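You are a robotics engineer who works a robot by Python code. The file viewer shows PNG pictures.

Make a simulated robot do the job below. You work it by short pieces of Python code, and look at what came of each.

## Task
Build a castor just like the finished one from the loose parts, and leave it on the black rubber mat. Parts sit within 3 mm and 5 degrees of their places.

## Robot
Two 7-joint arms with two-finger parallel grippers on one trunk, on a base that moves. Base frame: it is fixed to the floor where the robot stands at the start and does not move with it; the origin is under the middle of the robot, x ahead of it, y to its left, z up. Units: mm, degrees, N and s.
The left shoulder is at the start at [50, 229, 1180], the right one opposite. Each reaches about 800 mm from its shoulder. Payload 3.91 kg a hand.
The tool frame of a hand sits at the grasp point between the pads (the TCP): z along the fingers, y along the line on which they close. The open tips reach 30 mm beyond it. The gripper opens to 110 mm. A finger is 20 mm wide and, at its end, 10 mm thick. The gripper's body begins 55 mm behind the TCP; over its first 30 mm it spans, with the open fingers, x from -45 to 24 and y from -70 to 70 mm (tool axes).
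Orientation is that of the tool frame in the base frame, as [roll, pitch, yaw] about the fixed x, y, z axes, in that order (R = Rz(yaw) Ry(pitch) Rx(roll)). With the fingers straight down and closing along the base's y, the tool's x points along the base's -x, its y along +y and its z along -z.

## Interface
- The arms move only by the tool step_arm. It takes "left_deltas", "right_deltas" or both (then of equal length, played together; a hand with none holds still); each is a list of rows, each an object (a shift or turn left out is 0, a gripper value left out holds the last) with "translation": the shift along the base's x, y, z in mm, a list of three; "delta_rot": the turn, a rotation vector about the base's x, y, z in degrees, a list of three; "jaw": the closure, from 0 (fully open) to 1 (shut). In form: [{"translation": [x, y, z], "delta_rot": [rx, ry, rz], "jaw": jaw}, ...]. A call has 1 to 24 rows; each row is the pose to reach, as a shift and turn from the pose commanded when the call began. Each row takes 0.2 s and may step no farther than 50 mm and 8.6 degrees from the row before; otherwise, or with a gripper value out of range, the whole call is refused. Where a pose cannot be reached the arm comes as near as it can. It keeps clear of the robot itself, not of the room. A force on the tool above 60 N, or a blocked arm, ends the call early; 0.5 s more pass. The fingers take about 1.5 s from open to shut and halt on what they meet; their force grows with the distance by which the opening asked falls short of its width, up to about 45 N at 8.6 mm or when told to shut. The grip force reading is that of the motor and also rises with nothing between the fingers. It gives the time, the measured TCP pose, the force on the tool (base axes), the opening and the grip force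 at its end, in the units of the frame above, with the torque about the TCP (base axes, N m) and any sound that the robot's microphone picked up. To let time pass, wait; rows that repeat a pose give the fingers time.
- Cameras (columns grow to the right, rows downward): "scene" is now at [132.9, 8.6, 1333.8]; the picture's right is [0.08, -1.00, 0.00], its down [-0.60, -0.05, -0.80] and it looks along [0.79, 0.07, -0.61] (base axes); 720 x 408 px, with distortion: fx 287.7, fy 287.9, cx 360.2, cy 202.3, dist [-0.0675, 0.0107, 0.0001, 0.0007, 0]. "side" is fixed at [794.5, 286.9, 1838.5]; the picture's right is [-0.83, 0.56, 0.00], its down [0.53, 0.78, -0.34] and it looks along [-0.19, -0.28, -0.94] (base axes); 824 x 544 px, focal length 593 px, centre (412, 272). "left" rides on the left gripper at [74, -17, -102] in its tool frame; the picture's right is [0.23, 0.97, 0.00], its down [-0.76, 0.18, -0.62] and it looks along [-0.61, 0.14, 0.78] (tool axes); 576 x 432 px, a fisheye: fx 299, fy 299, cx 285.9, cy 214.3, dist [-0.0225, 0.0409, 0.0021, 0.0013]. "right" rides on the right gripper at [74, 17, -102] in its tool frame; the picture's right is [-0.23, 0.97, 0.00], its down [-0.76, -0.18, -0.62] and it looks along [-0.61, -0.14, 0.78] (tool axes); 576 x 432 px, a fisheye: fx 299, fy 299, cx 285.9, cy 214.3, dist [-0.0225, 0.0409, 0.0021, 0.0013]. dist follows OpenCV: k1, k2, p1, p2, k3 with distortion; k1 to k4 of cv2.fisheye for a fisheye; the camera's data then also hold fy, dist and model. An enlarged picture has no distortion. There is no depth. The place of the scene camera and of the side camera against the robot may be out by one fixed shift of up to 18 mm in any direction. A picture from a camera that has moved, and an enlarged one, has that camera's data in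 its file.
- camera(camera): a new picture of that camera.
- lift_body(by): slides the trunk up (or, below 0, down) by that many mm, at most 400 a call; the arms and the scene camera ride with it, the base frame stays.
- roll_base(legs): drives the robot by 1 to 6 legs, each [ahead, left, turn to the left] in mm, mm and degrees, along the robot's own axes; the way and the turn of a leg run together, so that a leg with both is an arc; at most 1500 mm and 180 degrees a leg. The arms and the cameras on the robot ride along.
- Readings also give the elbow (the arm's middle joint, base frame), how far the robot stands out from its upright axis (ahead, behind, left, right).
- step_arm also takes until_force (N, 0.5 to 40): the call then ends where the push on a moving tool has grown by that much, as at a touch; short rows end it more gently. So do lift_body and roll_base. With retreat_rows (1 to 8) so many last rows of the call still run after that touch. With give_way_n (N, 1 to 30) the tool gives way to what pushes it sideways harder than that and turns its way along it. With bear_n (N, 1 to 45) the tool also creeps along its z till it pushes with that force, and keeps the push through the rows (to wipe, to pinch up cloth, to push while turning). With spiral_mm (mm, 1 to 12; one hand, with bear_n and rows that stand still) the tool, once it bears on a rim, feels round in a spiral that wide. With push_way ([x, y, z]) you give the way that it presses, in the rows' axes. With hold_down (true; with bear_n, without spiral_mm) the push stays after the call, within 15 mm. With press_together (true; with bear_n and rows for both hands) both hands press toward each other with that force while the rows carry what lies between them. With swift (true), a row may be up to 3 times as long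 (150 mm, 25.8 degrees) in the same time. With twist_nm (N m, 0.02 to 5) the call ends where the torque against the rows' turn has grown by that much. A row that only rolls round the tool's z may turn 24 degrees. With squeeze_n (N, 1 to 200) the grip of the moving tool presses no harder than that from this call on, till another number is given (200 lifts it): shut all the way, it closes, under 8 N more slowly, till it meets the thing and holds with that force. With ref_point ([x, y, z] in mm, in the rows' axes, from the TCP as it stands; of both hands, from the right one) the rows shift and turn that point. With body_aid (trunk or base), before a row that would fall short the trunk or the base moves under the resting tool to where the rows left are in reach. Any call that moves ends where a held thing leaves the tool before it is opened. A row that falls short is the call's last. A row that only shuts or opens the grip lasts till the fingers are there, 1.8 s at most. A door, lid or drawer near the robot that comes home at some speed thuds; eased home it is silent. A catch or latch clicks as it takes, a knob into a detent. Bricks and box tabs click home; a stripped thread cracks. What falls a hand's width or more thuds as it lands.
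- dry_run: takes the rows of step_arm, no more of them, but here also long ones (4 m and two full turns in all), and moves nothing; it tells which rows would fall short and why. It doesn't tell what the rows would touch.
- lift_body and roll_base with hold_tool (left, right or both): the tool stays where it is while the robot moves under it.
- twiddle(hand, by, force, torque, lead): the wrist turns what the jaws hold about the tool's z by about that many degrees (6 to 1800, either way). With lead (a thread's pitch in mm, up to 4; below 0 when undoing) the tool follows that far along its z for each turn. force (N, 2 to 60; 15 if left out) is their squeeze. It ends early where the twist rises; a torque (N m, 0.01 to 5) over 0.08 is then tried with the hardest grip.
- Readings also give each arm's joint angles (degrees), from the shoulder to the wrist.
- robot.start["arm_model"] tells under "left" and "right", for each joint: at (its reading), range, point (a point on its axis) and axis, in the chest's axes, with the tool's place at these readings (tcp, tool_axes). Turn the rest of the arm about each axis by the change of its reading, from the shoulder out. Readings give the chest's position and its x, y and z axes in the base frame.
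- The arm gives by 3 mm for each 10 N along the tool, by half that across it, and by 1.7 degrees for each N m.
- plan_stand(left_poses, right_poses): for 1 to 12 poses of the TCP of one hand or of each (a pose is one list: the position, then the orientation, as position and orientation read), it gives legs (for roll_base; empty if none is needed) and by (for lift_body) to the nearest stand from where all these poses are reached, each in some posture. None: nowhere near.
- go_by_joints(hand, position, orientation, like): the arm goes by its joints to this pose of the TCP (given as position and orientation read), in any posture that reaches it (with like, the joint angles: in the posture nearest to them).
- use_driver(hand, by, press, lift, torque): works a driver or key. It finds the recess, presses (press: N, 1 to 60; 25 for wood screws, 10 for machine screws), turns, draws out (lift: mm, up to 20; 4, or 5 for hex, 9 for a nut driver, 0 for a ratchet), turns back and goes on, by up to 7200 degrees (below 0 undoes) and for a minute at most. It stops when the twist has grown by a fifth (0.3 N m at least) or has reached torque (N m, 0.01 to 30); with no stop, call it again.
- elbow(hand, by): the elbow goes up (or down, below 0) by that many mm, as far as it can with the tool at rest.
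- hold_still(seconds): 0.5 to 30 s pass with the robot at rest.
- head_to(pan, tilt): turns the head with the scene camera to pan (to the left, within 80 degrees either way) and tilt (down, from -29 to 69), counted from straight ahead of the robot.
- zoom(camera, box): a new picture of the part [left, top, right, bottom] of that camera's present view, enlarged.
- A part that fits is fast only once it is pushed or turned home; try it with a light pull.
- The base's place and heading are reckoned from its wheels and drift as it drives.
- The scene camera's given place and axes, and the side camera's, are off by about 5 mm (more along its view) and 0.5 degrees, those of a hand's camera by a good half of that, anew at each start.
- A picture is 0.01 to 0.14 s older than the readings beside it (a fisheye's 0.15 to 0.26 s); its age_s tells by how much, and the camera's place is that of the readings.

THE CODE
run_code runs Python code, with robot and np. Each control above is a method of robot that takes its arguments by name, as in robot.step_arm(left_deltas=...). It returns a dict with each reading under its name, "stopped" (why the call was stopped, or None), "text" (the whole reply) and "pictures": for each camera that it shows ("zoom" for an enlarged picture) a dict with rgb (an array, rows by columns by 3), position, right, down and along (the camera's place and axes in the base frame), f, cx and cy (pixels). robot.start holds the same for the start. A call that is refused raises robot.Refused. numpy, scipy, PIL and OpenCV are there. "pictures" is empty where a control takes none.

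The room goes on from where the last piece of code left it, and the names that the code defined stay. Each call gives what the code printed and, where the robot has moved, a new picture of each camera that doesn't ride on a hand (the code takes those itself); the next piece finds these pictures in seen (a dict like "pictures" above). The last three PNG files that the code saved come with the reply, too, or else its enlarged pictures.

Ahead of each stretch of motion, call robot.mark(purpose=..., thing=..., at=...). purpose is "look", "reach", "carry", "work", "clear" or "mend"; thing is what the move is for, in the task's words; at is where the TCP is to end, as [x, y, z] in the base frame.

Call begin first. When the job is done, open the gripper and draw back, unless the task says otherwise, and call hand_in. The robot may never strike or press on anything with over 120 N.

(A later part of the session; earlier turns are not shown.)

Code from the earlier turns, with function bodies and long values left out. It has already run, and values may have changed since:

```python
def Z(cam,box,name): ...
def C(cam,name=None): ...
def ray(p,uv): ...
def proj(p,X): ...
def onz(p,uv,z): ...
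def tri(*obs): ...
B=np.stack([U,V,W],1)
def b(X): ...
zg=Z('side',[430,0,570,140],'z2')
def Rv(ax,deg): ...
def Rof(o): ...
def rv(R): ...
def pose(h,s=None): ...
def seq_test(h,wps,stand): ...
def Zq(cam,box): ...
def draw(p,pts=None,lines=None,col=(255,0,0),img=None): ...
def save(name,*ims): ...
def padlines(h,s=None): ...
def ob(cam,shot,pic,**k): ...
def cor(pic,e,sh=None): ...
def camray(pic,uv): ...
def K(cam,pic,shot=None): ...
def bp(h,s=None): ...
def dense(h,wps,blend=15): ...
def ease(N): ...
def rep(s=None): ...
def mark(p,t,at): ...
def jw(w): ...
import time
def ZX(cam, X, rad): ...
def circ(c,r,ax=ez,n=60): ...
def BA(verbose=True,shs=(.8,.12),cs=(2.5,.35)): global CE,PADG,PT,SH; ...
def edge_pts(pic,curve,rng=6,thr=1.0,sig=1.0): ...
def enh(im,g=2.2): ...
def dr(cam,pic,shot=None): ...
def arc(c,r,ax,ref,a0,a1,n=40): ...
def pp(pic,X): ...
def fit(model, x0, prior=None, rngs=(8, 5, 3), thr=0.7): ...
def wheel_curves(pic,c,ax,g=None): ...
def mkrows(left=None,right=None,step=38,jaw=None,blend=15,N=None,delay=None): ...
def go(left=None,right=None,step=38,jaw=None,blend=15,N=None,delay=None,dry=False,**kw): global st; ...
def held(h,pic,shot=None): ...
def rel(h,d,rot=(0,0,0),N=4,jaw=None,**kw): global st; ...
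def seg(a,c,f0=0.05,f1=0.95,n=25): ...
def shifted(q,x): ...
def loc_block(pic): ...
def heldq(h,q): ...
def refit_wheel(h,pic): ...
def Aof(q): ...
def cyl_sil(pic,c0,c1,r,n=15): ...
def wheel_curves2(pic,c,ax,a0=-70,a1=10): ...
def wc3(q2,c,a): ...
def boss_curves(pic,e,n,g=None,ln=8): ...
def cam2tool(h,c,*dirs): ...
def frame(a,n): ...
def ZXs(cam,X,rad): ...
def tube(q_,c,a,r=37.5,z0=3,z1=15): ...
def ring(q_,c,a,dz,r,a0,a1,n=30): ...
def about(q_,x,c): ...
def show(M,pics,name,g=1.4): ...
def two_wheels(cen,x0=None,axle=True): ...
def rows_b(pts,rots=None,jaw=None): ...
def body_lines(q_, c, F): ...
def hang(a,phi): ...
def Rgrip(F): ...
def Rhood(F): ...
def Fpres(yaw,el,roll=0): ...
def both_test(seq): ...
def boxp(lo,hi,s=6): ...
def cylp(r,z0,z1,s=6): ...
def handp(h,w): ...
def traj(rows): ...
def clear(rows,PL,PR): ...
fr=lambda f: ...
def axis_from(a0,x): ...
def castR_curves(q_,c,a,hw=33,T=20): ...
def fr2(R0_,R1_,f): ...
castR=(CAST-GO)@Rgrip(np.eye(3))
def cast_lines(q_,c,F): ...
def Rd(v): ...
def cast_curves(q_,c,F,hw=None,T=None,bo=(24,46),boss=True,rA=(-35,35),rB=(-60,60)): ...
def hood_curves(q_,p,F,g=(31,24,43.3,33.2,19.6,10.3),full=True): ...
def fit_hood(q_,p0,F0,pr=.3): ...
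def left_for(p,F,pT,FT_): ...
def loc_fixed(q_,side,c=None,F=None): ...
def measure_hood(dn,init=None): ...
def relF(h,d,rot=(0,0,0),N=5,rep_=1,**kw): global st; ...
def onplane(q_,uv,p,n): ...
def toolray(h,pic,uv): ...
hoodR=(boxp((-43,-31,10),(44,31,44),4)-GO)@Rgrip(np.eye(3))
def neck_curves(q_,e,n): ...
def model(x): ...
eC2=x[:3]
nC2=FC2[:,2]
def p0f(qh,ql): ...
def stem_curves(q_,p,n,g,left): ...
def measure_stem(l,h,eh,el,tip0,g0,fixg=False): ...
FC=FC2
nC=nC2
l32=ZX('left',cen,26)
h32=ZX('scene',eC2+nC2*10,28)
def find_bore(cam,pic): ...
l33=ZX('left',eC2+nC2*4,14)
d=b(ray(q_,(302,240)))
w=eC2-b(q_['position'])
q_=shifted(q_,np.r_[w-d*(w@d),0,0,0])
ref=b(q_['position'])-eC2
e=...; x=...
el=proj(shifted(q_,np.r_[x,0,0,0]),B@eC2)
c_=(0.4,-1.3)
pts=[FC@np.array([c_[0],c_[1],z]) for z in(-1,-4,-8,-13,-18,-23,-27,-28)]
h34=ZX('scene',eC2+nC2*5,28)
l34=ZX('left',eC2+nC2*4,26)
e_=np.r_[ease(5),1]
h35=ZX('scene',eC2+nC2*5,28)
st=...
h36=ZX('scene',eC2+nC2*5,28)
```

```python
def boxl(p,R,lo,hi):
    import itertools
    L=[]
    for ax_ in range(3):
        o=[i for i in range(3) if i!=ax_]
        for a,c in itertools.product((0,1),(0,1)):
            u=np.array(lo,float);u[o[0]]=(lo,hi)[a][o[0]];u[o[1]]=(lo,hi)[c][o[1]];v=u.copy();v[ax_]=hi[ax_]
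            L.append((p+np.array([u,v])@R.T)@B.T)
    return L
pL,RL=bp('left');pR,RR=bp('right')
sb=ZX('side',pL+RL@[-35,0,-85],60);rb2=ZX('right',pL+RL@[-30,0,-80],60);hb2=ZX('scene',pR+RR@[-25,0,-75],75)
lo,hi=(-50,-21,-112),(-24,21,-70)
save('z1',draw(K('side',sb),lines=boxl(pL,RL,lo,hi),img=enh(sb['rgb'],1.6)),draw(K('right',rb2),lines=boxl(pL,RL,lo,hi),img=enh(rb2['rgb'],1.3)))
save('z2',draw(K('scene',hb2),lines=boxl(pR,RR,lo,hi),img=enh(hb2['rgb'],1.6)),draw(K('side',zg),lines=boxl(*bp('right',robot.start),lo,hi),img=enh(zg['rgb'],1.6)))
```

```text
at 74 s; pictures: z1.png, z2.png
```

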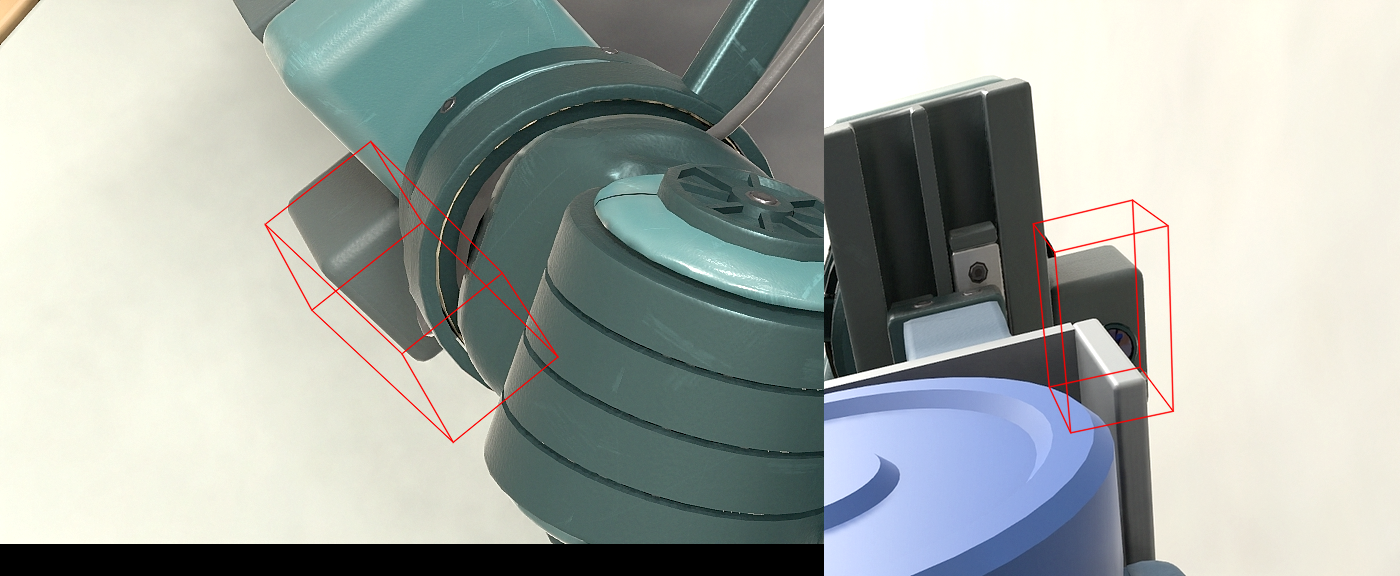

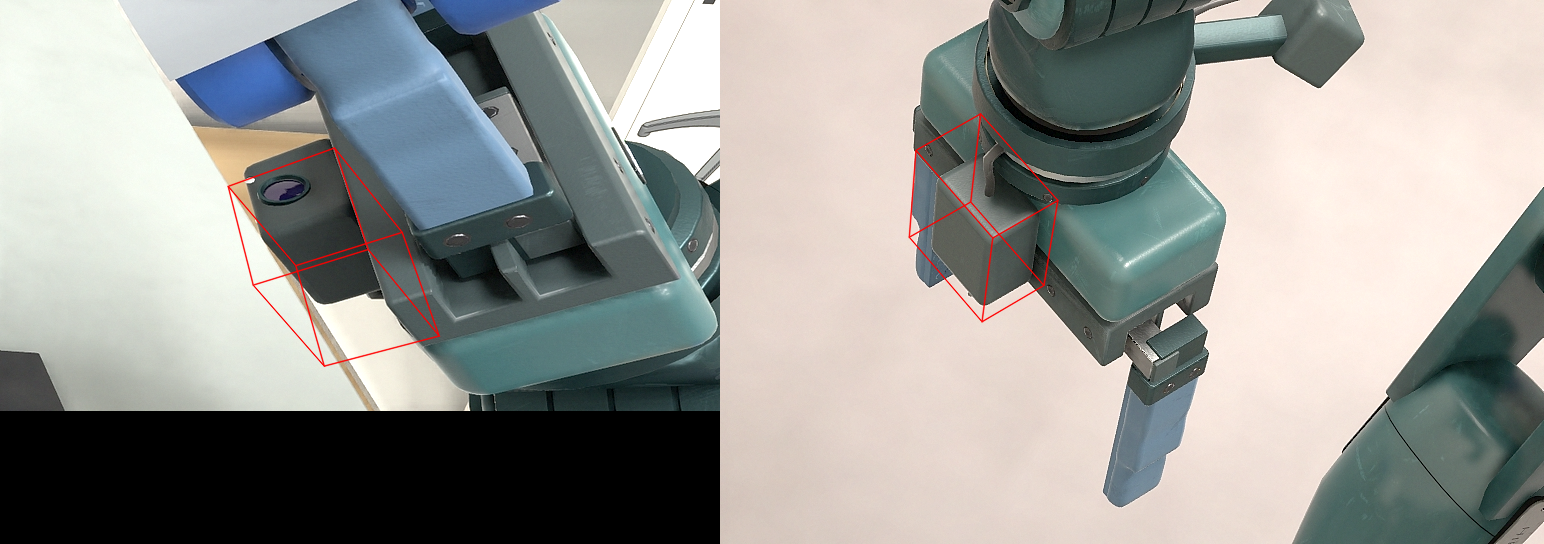

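```python
pL,RL=bp('left')
mark('clear','stem',[740,-130,1170])
st=robot.step_arm(left_deltas=[dict(jaw=jw(30))]);rep()
pL,RL=bp('left');pR,RR=bp('right')
GO=np.array([3.9,0,-22.])
Fm=Fpres(-30,-9);zc_=864.7+31*np.cos(np.radians(9))+44*np.sin(np.radians(9));cm_=np.array([690,-502,zc_]);print(zc_)
A=dict(left=[(pL+45*nC,RL),((740,-130,1170),RL)],right=[(cm_+[0,0,80]+Fm@GO,Rgrip(Fm)),(cm_+[0,0,22]+Fm@GO,Rgrip(Fm))],delay=dict(right=2),blend=20,step=32,jaw=dict(left=0))
rows=mkrows(**A)
for k in rows: rows[k].append(rows[k][-1])
stemR=((cylp(6,46,72)+[24,0,0])-GO)@Rgrip(np.eye(3))
clear(rows,handp('left',40),np.vstack([handp('right',62),castR,hoodR,stemR]))
tx=robot.dry_run(**rows)['text'];print(tx);assert 'every row' in tx
mark('carry','finished castor to the black rubber mat',cm_+Fm@GO)
st=robot.step_arm(**rows);rep()
print(st['right_joint angles'],'elbows',b(st['left_elbow']),b(st['right_elbow']))
h37=ZX('scene',cm_+[-10,-30,20],110);s37=ZX('side',cm_+[-30,-60,20],170)
save('z2',enh(h37['rgb'],1.4),enh(s37['rgb'],1.4))
```

```text
t 75.5 stopped: None
  left [ 764.15 -426.75 1155.1 ] z [-20.9 -79.1 -57.5] y [ 12.4  56.2 -81.8] F [-0.03  0.45 -0.4 ] T [-0.03  0.04  0.  ] w 30.4 0.0
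  right [ 724.69 -504.69 1093.6 ] z [21.8 79.2 57.1] y [ 96.5 -26.1  -0.8] F [ 0.02  0.32 -1.2 ] T [-0.09  0.   -0.02] w 62.1 45.0
   left_mean force [0.98, -0.58, -0.34]
   right_mean force [-0.78, 0.64, -1.11]
   left joints allow a turn about the tool's z of [220.0, -120.0]
902.2014550202196
[(13, 1119, 923), (23, 1130, 923), (49, 1136, 924), (79, 1136, 926), (113, 1135, 931), (149, 1134, 936), (185, 1132, 943), (221, 1131, 951), (253, 1130, 959), (285, 1129, 956), (314, 1128, 946), (338, 1127, 921), (352, 1127, 898), (359, 1127, 886), (359, 1127, 886)]
every row is in reach
t 78.8 stopped: None
  left [ 740.25 -126.36 1174.2 ] z [-21.2 -79.1 -57.4] y [ 13.   55.9 -81.9] F [-0.47 -0.89 -0.1 ] T [0.02 0.01 0.02] w 109.9 0.1
  right [ 680.46 -522.45  926.3 ] z [ 48.7  85.9 -15.6] y [ 87.  -49.3  -0.1] F [-0.48  0.41 -0.8 ] T [-0.05  0.03  0.01] w 62.1 44.7
   left joints allow a turn about the tool's z of [230.0, -130.0]
   right joints allow a turn about the tool's z of [310.0, -100.0]
[-19.0, 31.5, 24.1, 107.0, -65.9, 73.7, -78.4] elbows [ 618.29  172.13 1079.1 ] [ 296.43 -615.22  928.6 ]
at 79 s; pictures: scene, side, z2.png
```

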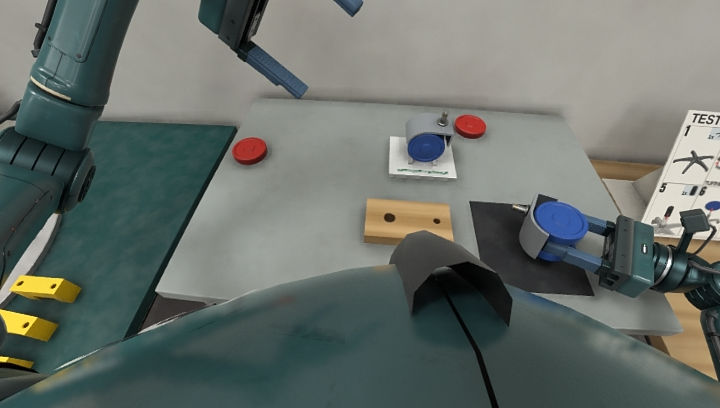

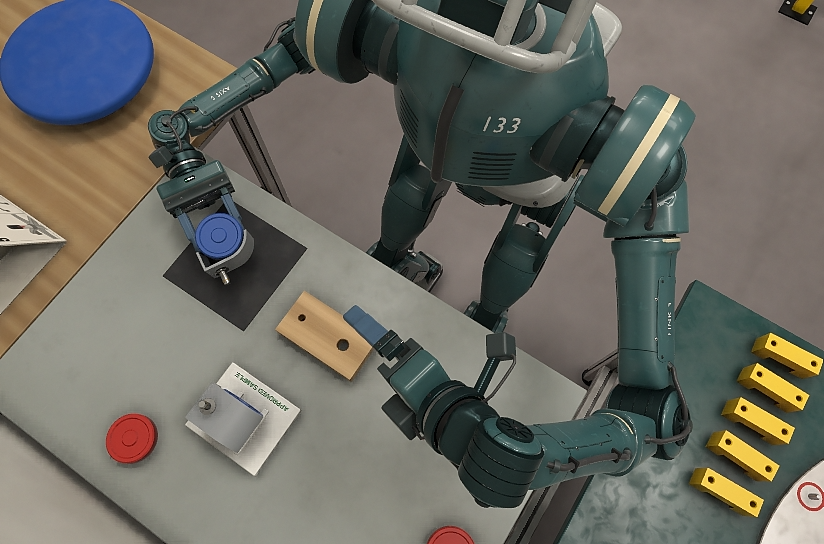

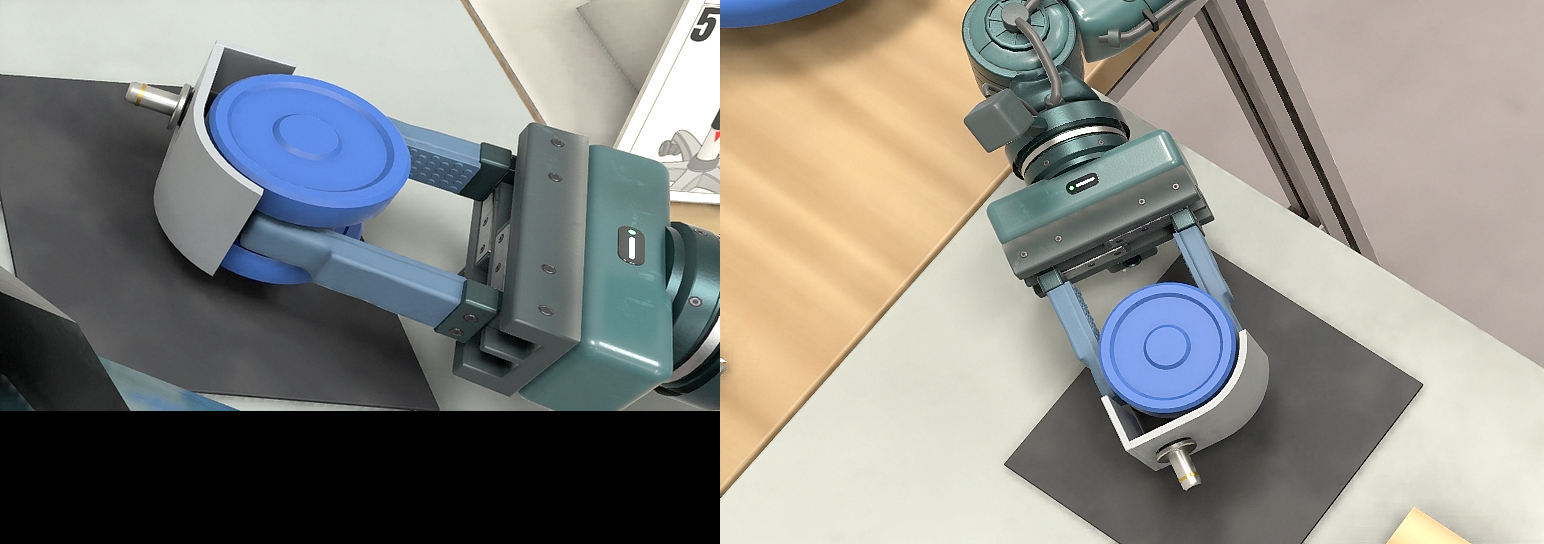

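```python
X,e=tri((K('scene',h37),(308,132)),(K('side',s37),(446,346)));cc=b(X)+31.5*Fm[:,1];print(cc,e,'gap',cc[2]-zc_)
g=cc[2]-zc_
st=robot.step_arm(right_deltas=rows_b([(0,0,-z) for z in list(np.linspace(4,g-3,4))+list(g-3+1.5*np.arange(1,7))]),until_force=2.5);rep()
h38=ZX('scene',cm_+[-10,-30,10],90)
save('z2',enh(h38['rgb'],1.4))
```

```text
[ 689.44 -501.36  925.69] [0.0, 0.0] gap 23.486362251033597
t 81.3 stopped: stopped in row 10 (right hand): the force on the tool changed by as much as was asked; the commanded pose now lies on the row's line, as far along as the tool got
  left [ 740.06 -126.28 1174.2 ] z [-21.2 -79.1 -57.4] y [ 13.   55.9 -81.9] F [ 0.5 -0.1 -0.3] T [ 0.01 -0.    0.  ] w 109.9 0.0
  right [ 680.29 -522.59  903.4 ] z [ 48.8  86.  -15.3] y [ 87.  -49.3   0.2] F [ 0.28 -0.11  0.5 ] T [ 0.01 -0.12  0.01] w 62.1 44.8
   right joints allow a turn about the tool's z of [310.0, -90.0]
   stopped in row 10 (right hand) the force on the tool changed by as much as was asked; the commanded pose now lies on the row's line, as far along as the tool got
at 81 s; pictures: scene, side, z2.png
```

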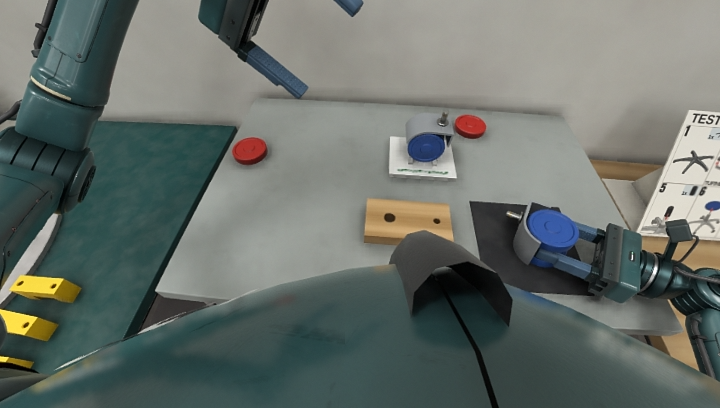

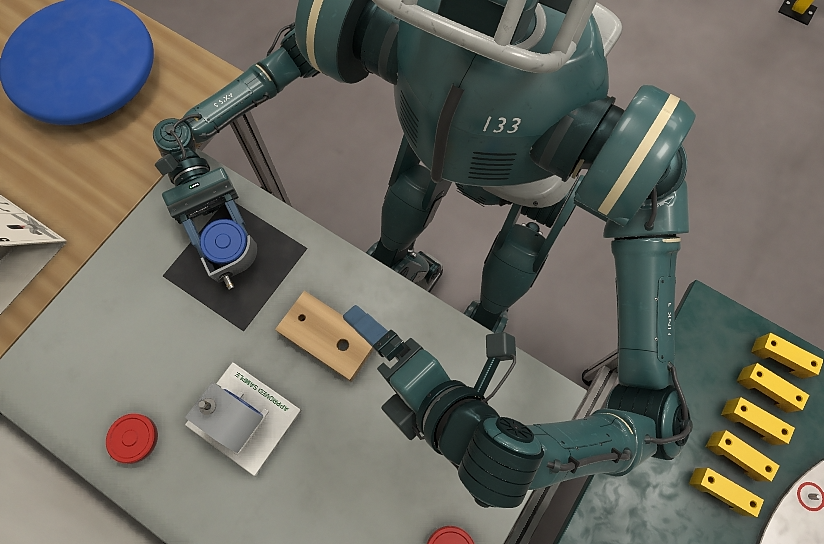

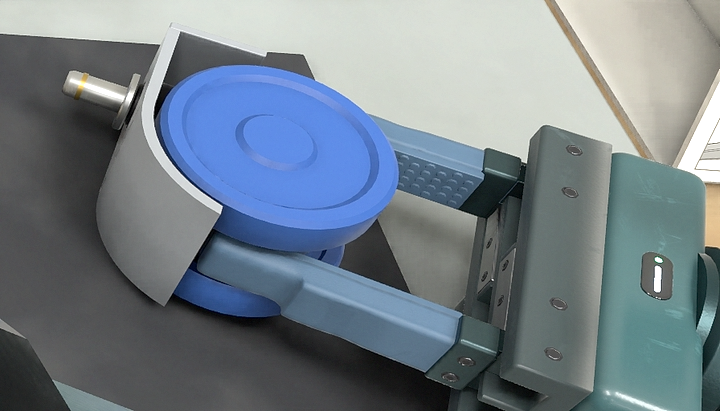

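```python
pR,RR=bp('right');endR=pR-45*Fm[:,2]+[0,0,130]
mark('clear','finished castor on the mat',endR)
st=robot.step_arm(right_deltas=[dict(jaw=0)]);rep()
h39=ZX('scene',cm_+[-10,-30,10],90);s39=ZX('side',cm_+[-10,-20,10],100)
save('z2',enh(h39['rgb'],1.4),enh(s39['rgb'],1.4))
```

```text
t 82.3 stopped: None
  left [ 740.12 -126.41 1174.3 ] z [-21.2 -79.1 -57.4] y [ 13.   55.9 -81.9] F [ 0.68  0.59 -0.5 ] T [ 0.03 -0.   -0.02] w 109.9 0.0
  right [ 680.16 -522.65  903.1 ] z [ 48.8  86.  -15.3] y [ 87.  -49.3   0.4] F [ 0.16 -0.39 -0.1 ] T [ 0.01 -0.03  0.  ] w 110.0 0.1
   left_mean force [0.14, -0.31, -0.16]
   right_mean force [0.2, 0.12, -0.13]
   right joints allow a turn about the tool's z of [310.0, -90.0]
at 82 s; pictures: scene, side, z2.png
```

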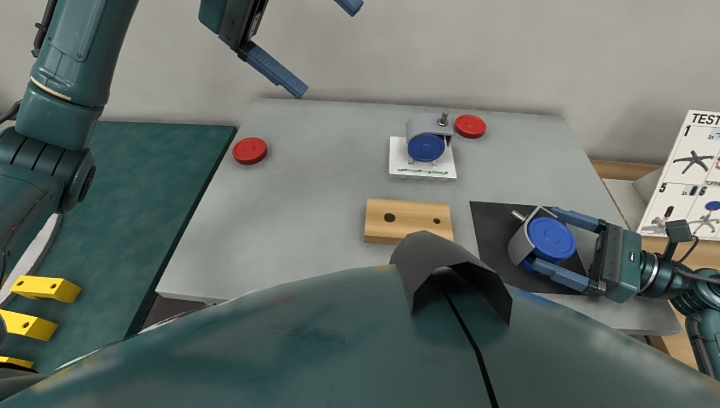

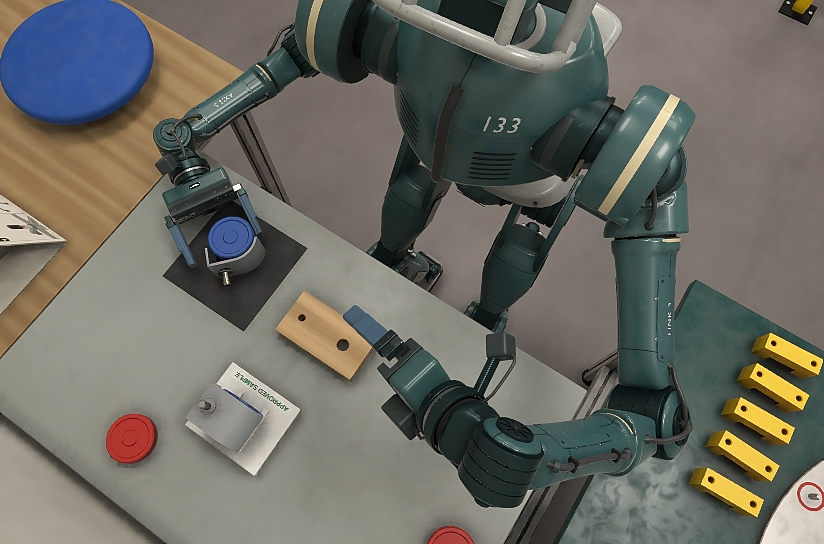

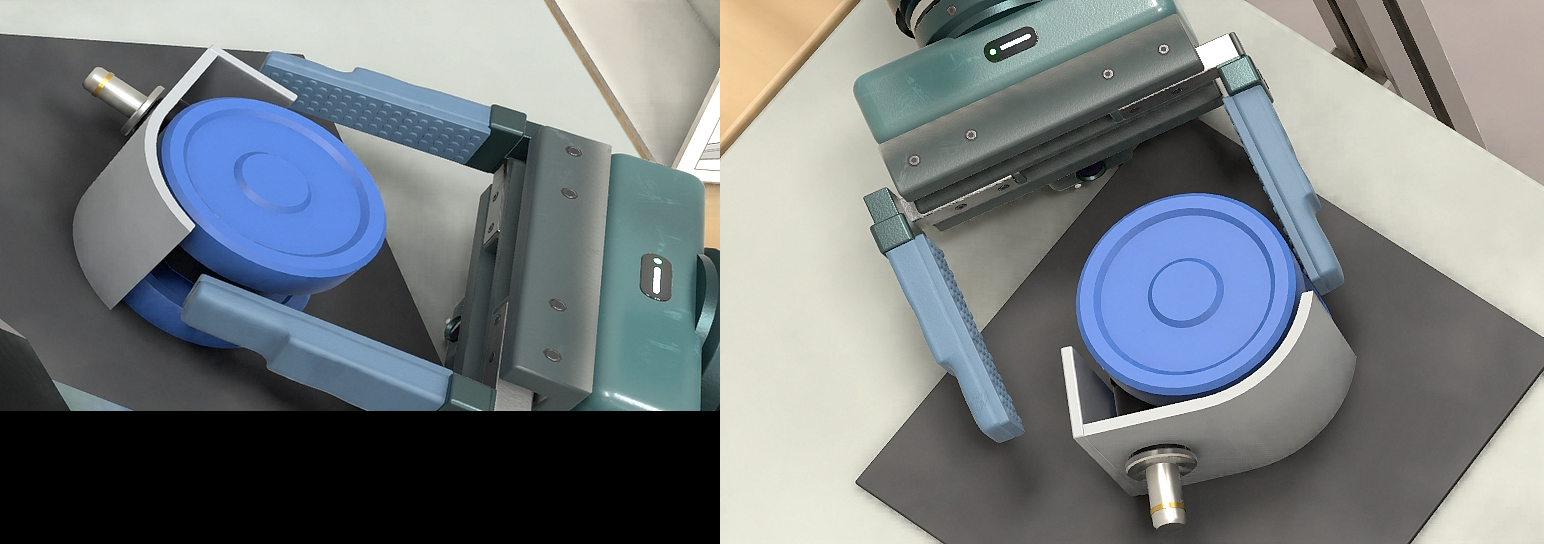

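```python
pR,RR=bp('right');o_=Fm[:,0];n_=Fm[:,2]
endR=pR-70*n_-6*o_+[0,0,150]
mark('clear','finished castor on the mat',endR)
go(right=[(pR-12*n_-5*o_,RR),(pR-58*n_-6*o_+[0,0,3],RR),(endR,RR)],blend=8,step=30)
time.sleep(1)
cf=np.array([685,-490,895.])
h40=ZX('scene',cf,65);s40=ZX('side',cf+[5,8,0],70);s41=ZX('side',[698,-489,865],130);r40=ZX('right',cf,75)
save('z1',enh(h40['rgb'],1.4),enh(s40['rgb'],1.4))
hs2=ZX('scene',[905,-315,925],65)
save('z2',enh(hs2['rgb'],1.4),enh(s41['rgb'],1.4))
```

```text
t 84.5 stopped: None
  left [ 740.15 -126.32 1174.3 ] z [-21.2 -79.1 -57.4] y [ 13.   55.9 -81.9] F [0.58 0.62 0.2 ] T [0.   0.03 0.  ] w 109.9 0.0
  right [ 640.61 -579.88 1062.6 ] z [ 48.8  86.  -15.3] y [ 87.  -49.3   0.3] F [-0.78  0.21 -0.4 ] T [ 0.02 -0.01  0.  ] w 110.0 0.0
   right joints allow a turn about the tool's z of [260.0, -120.0]
at 85 s; pictures: scene, side, z1.png, z2.png
```

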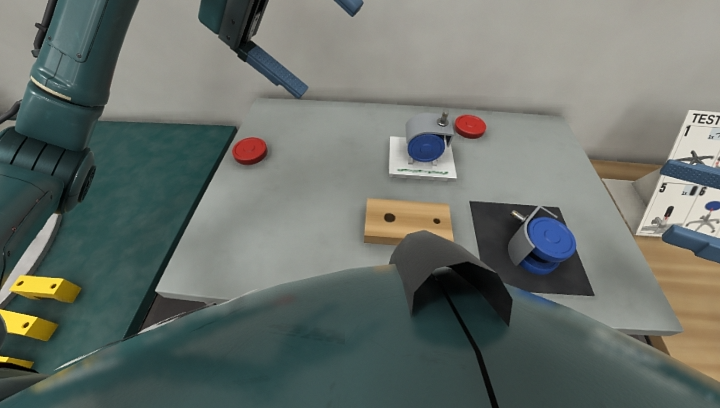

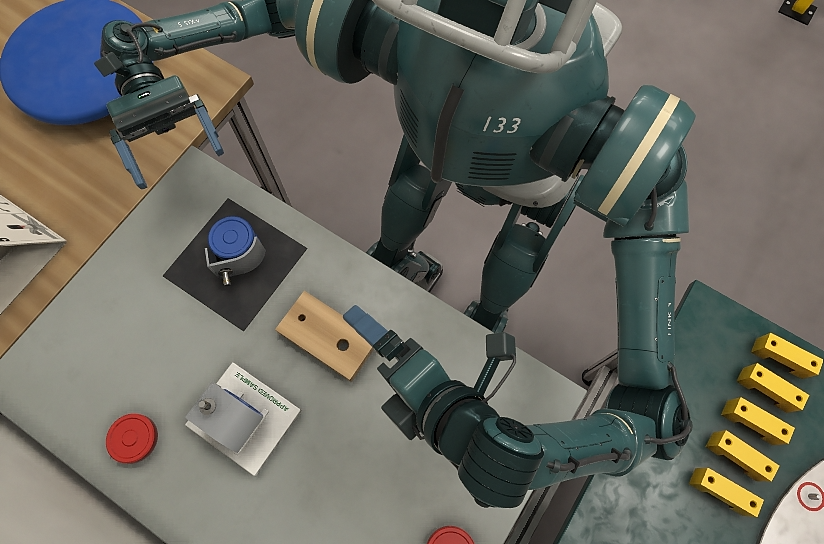

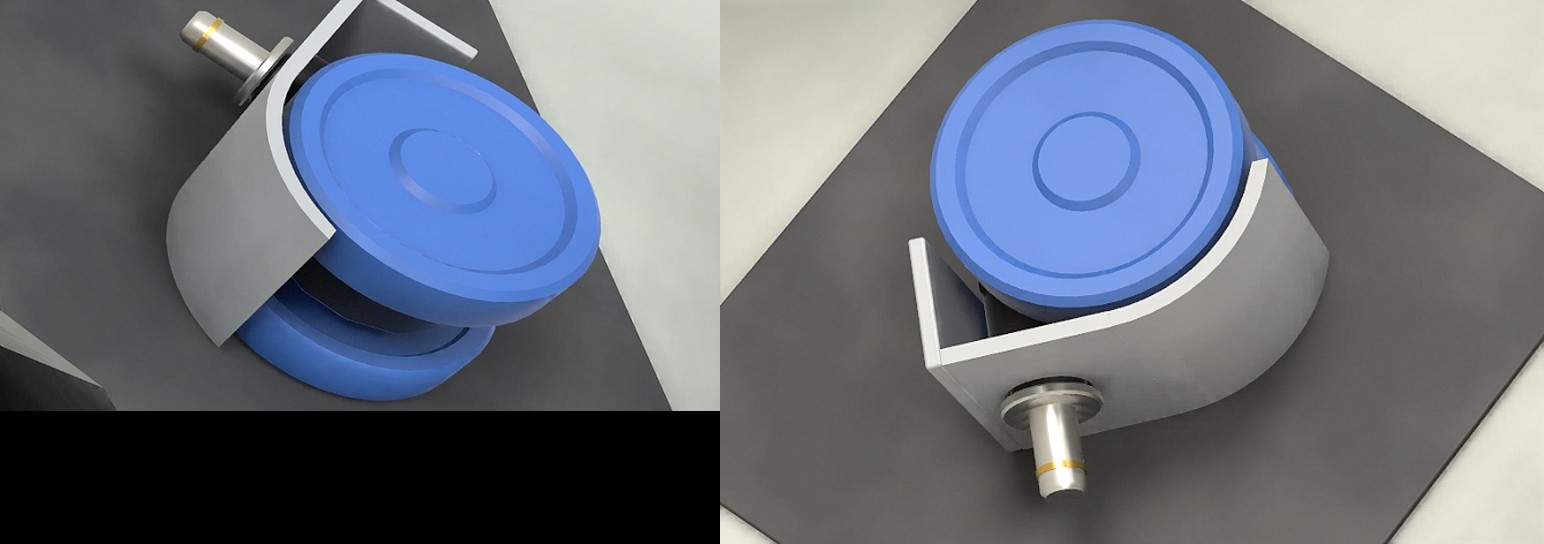

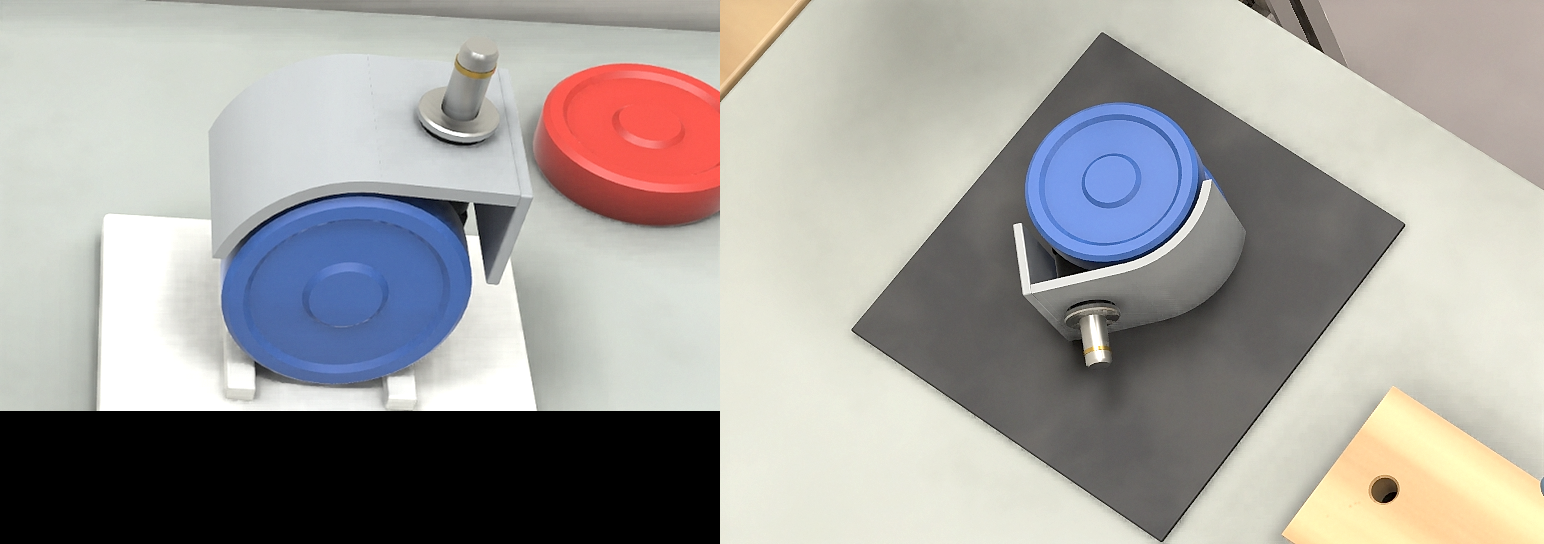

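```python
qh,qs=K('scene',h40),K('side',s40)
P={n:b(tri((qh,a),(qs,c))[0]) for n,a,c in[('hub',(446,167),(364,158)),('front bottom',(477,51),(189,240)),('rear top',(328,238),(548,158)),('rear low',(221,347),(609,251)),('stem tip',(192,25),(344,494))]}
for n in P: print(n,P[n],'from hub',round(np.linalg.norm(P[n]-P['hub']),1))
Sx={'hub':(877.77,-310.97,920.1),'front bottom':(877.38,-354.09,928.2),'rear top':(877.72,-269.18,933.2),'stem tip':(909.98,-338.56,986.1)}
print({n:round(np.linalg.norm(np.subtract(Sx[n],Sx['hub']))*1.01,1) for n in Sx})
```

```text
hub [ 678.09 -495.18  926.4 ] from hub 0.0
front bottom [ 717.27 -517.42  925.4 ] from hub 45.1
rear top [ 654.28 -457.75  926.8 ] from hub 44.4
rear low [ 653.41 -458.03  865.  ] from hub 75.9
stem tip [ 744.15 -460.47  894.2 ] from hub 81.3
{'hub': np.float64(0.0), 'front bottom': np.float64(44.3), 'rear top': np.float64(44.2), 'stem tip': np.float64(79.2)}
at 85 s; pictures: none, as the robot has not moved
```

Request:
hand_in()

```text
Handed in.
```

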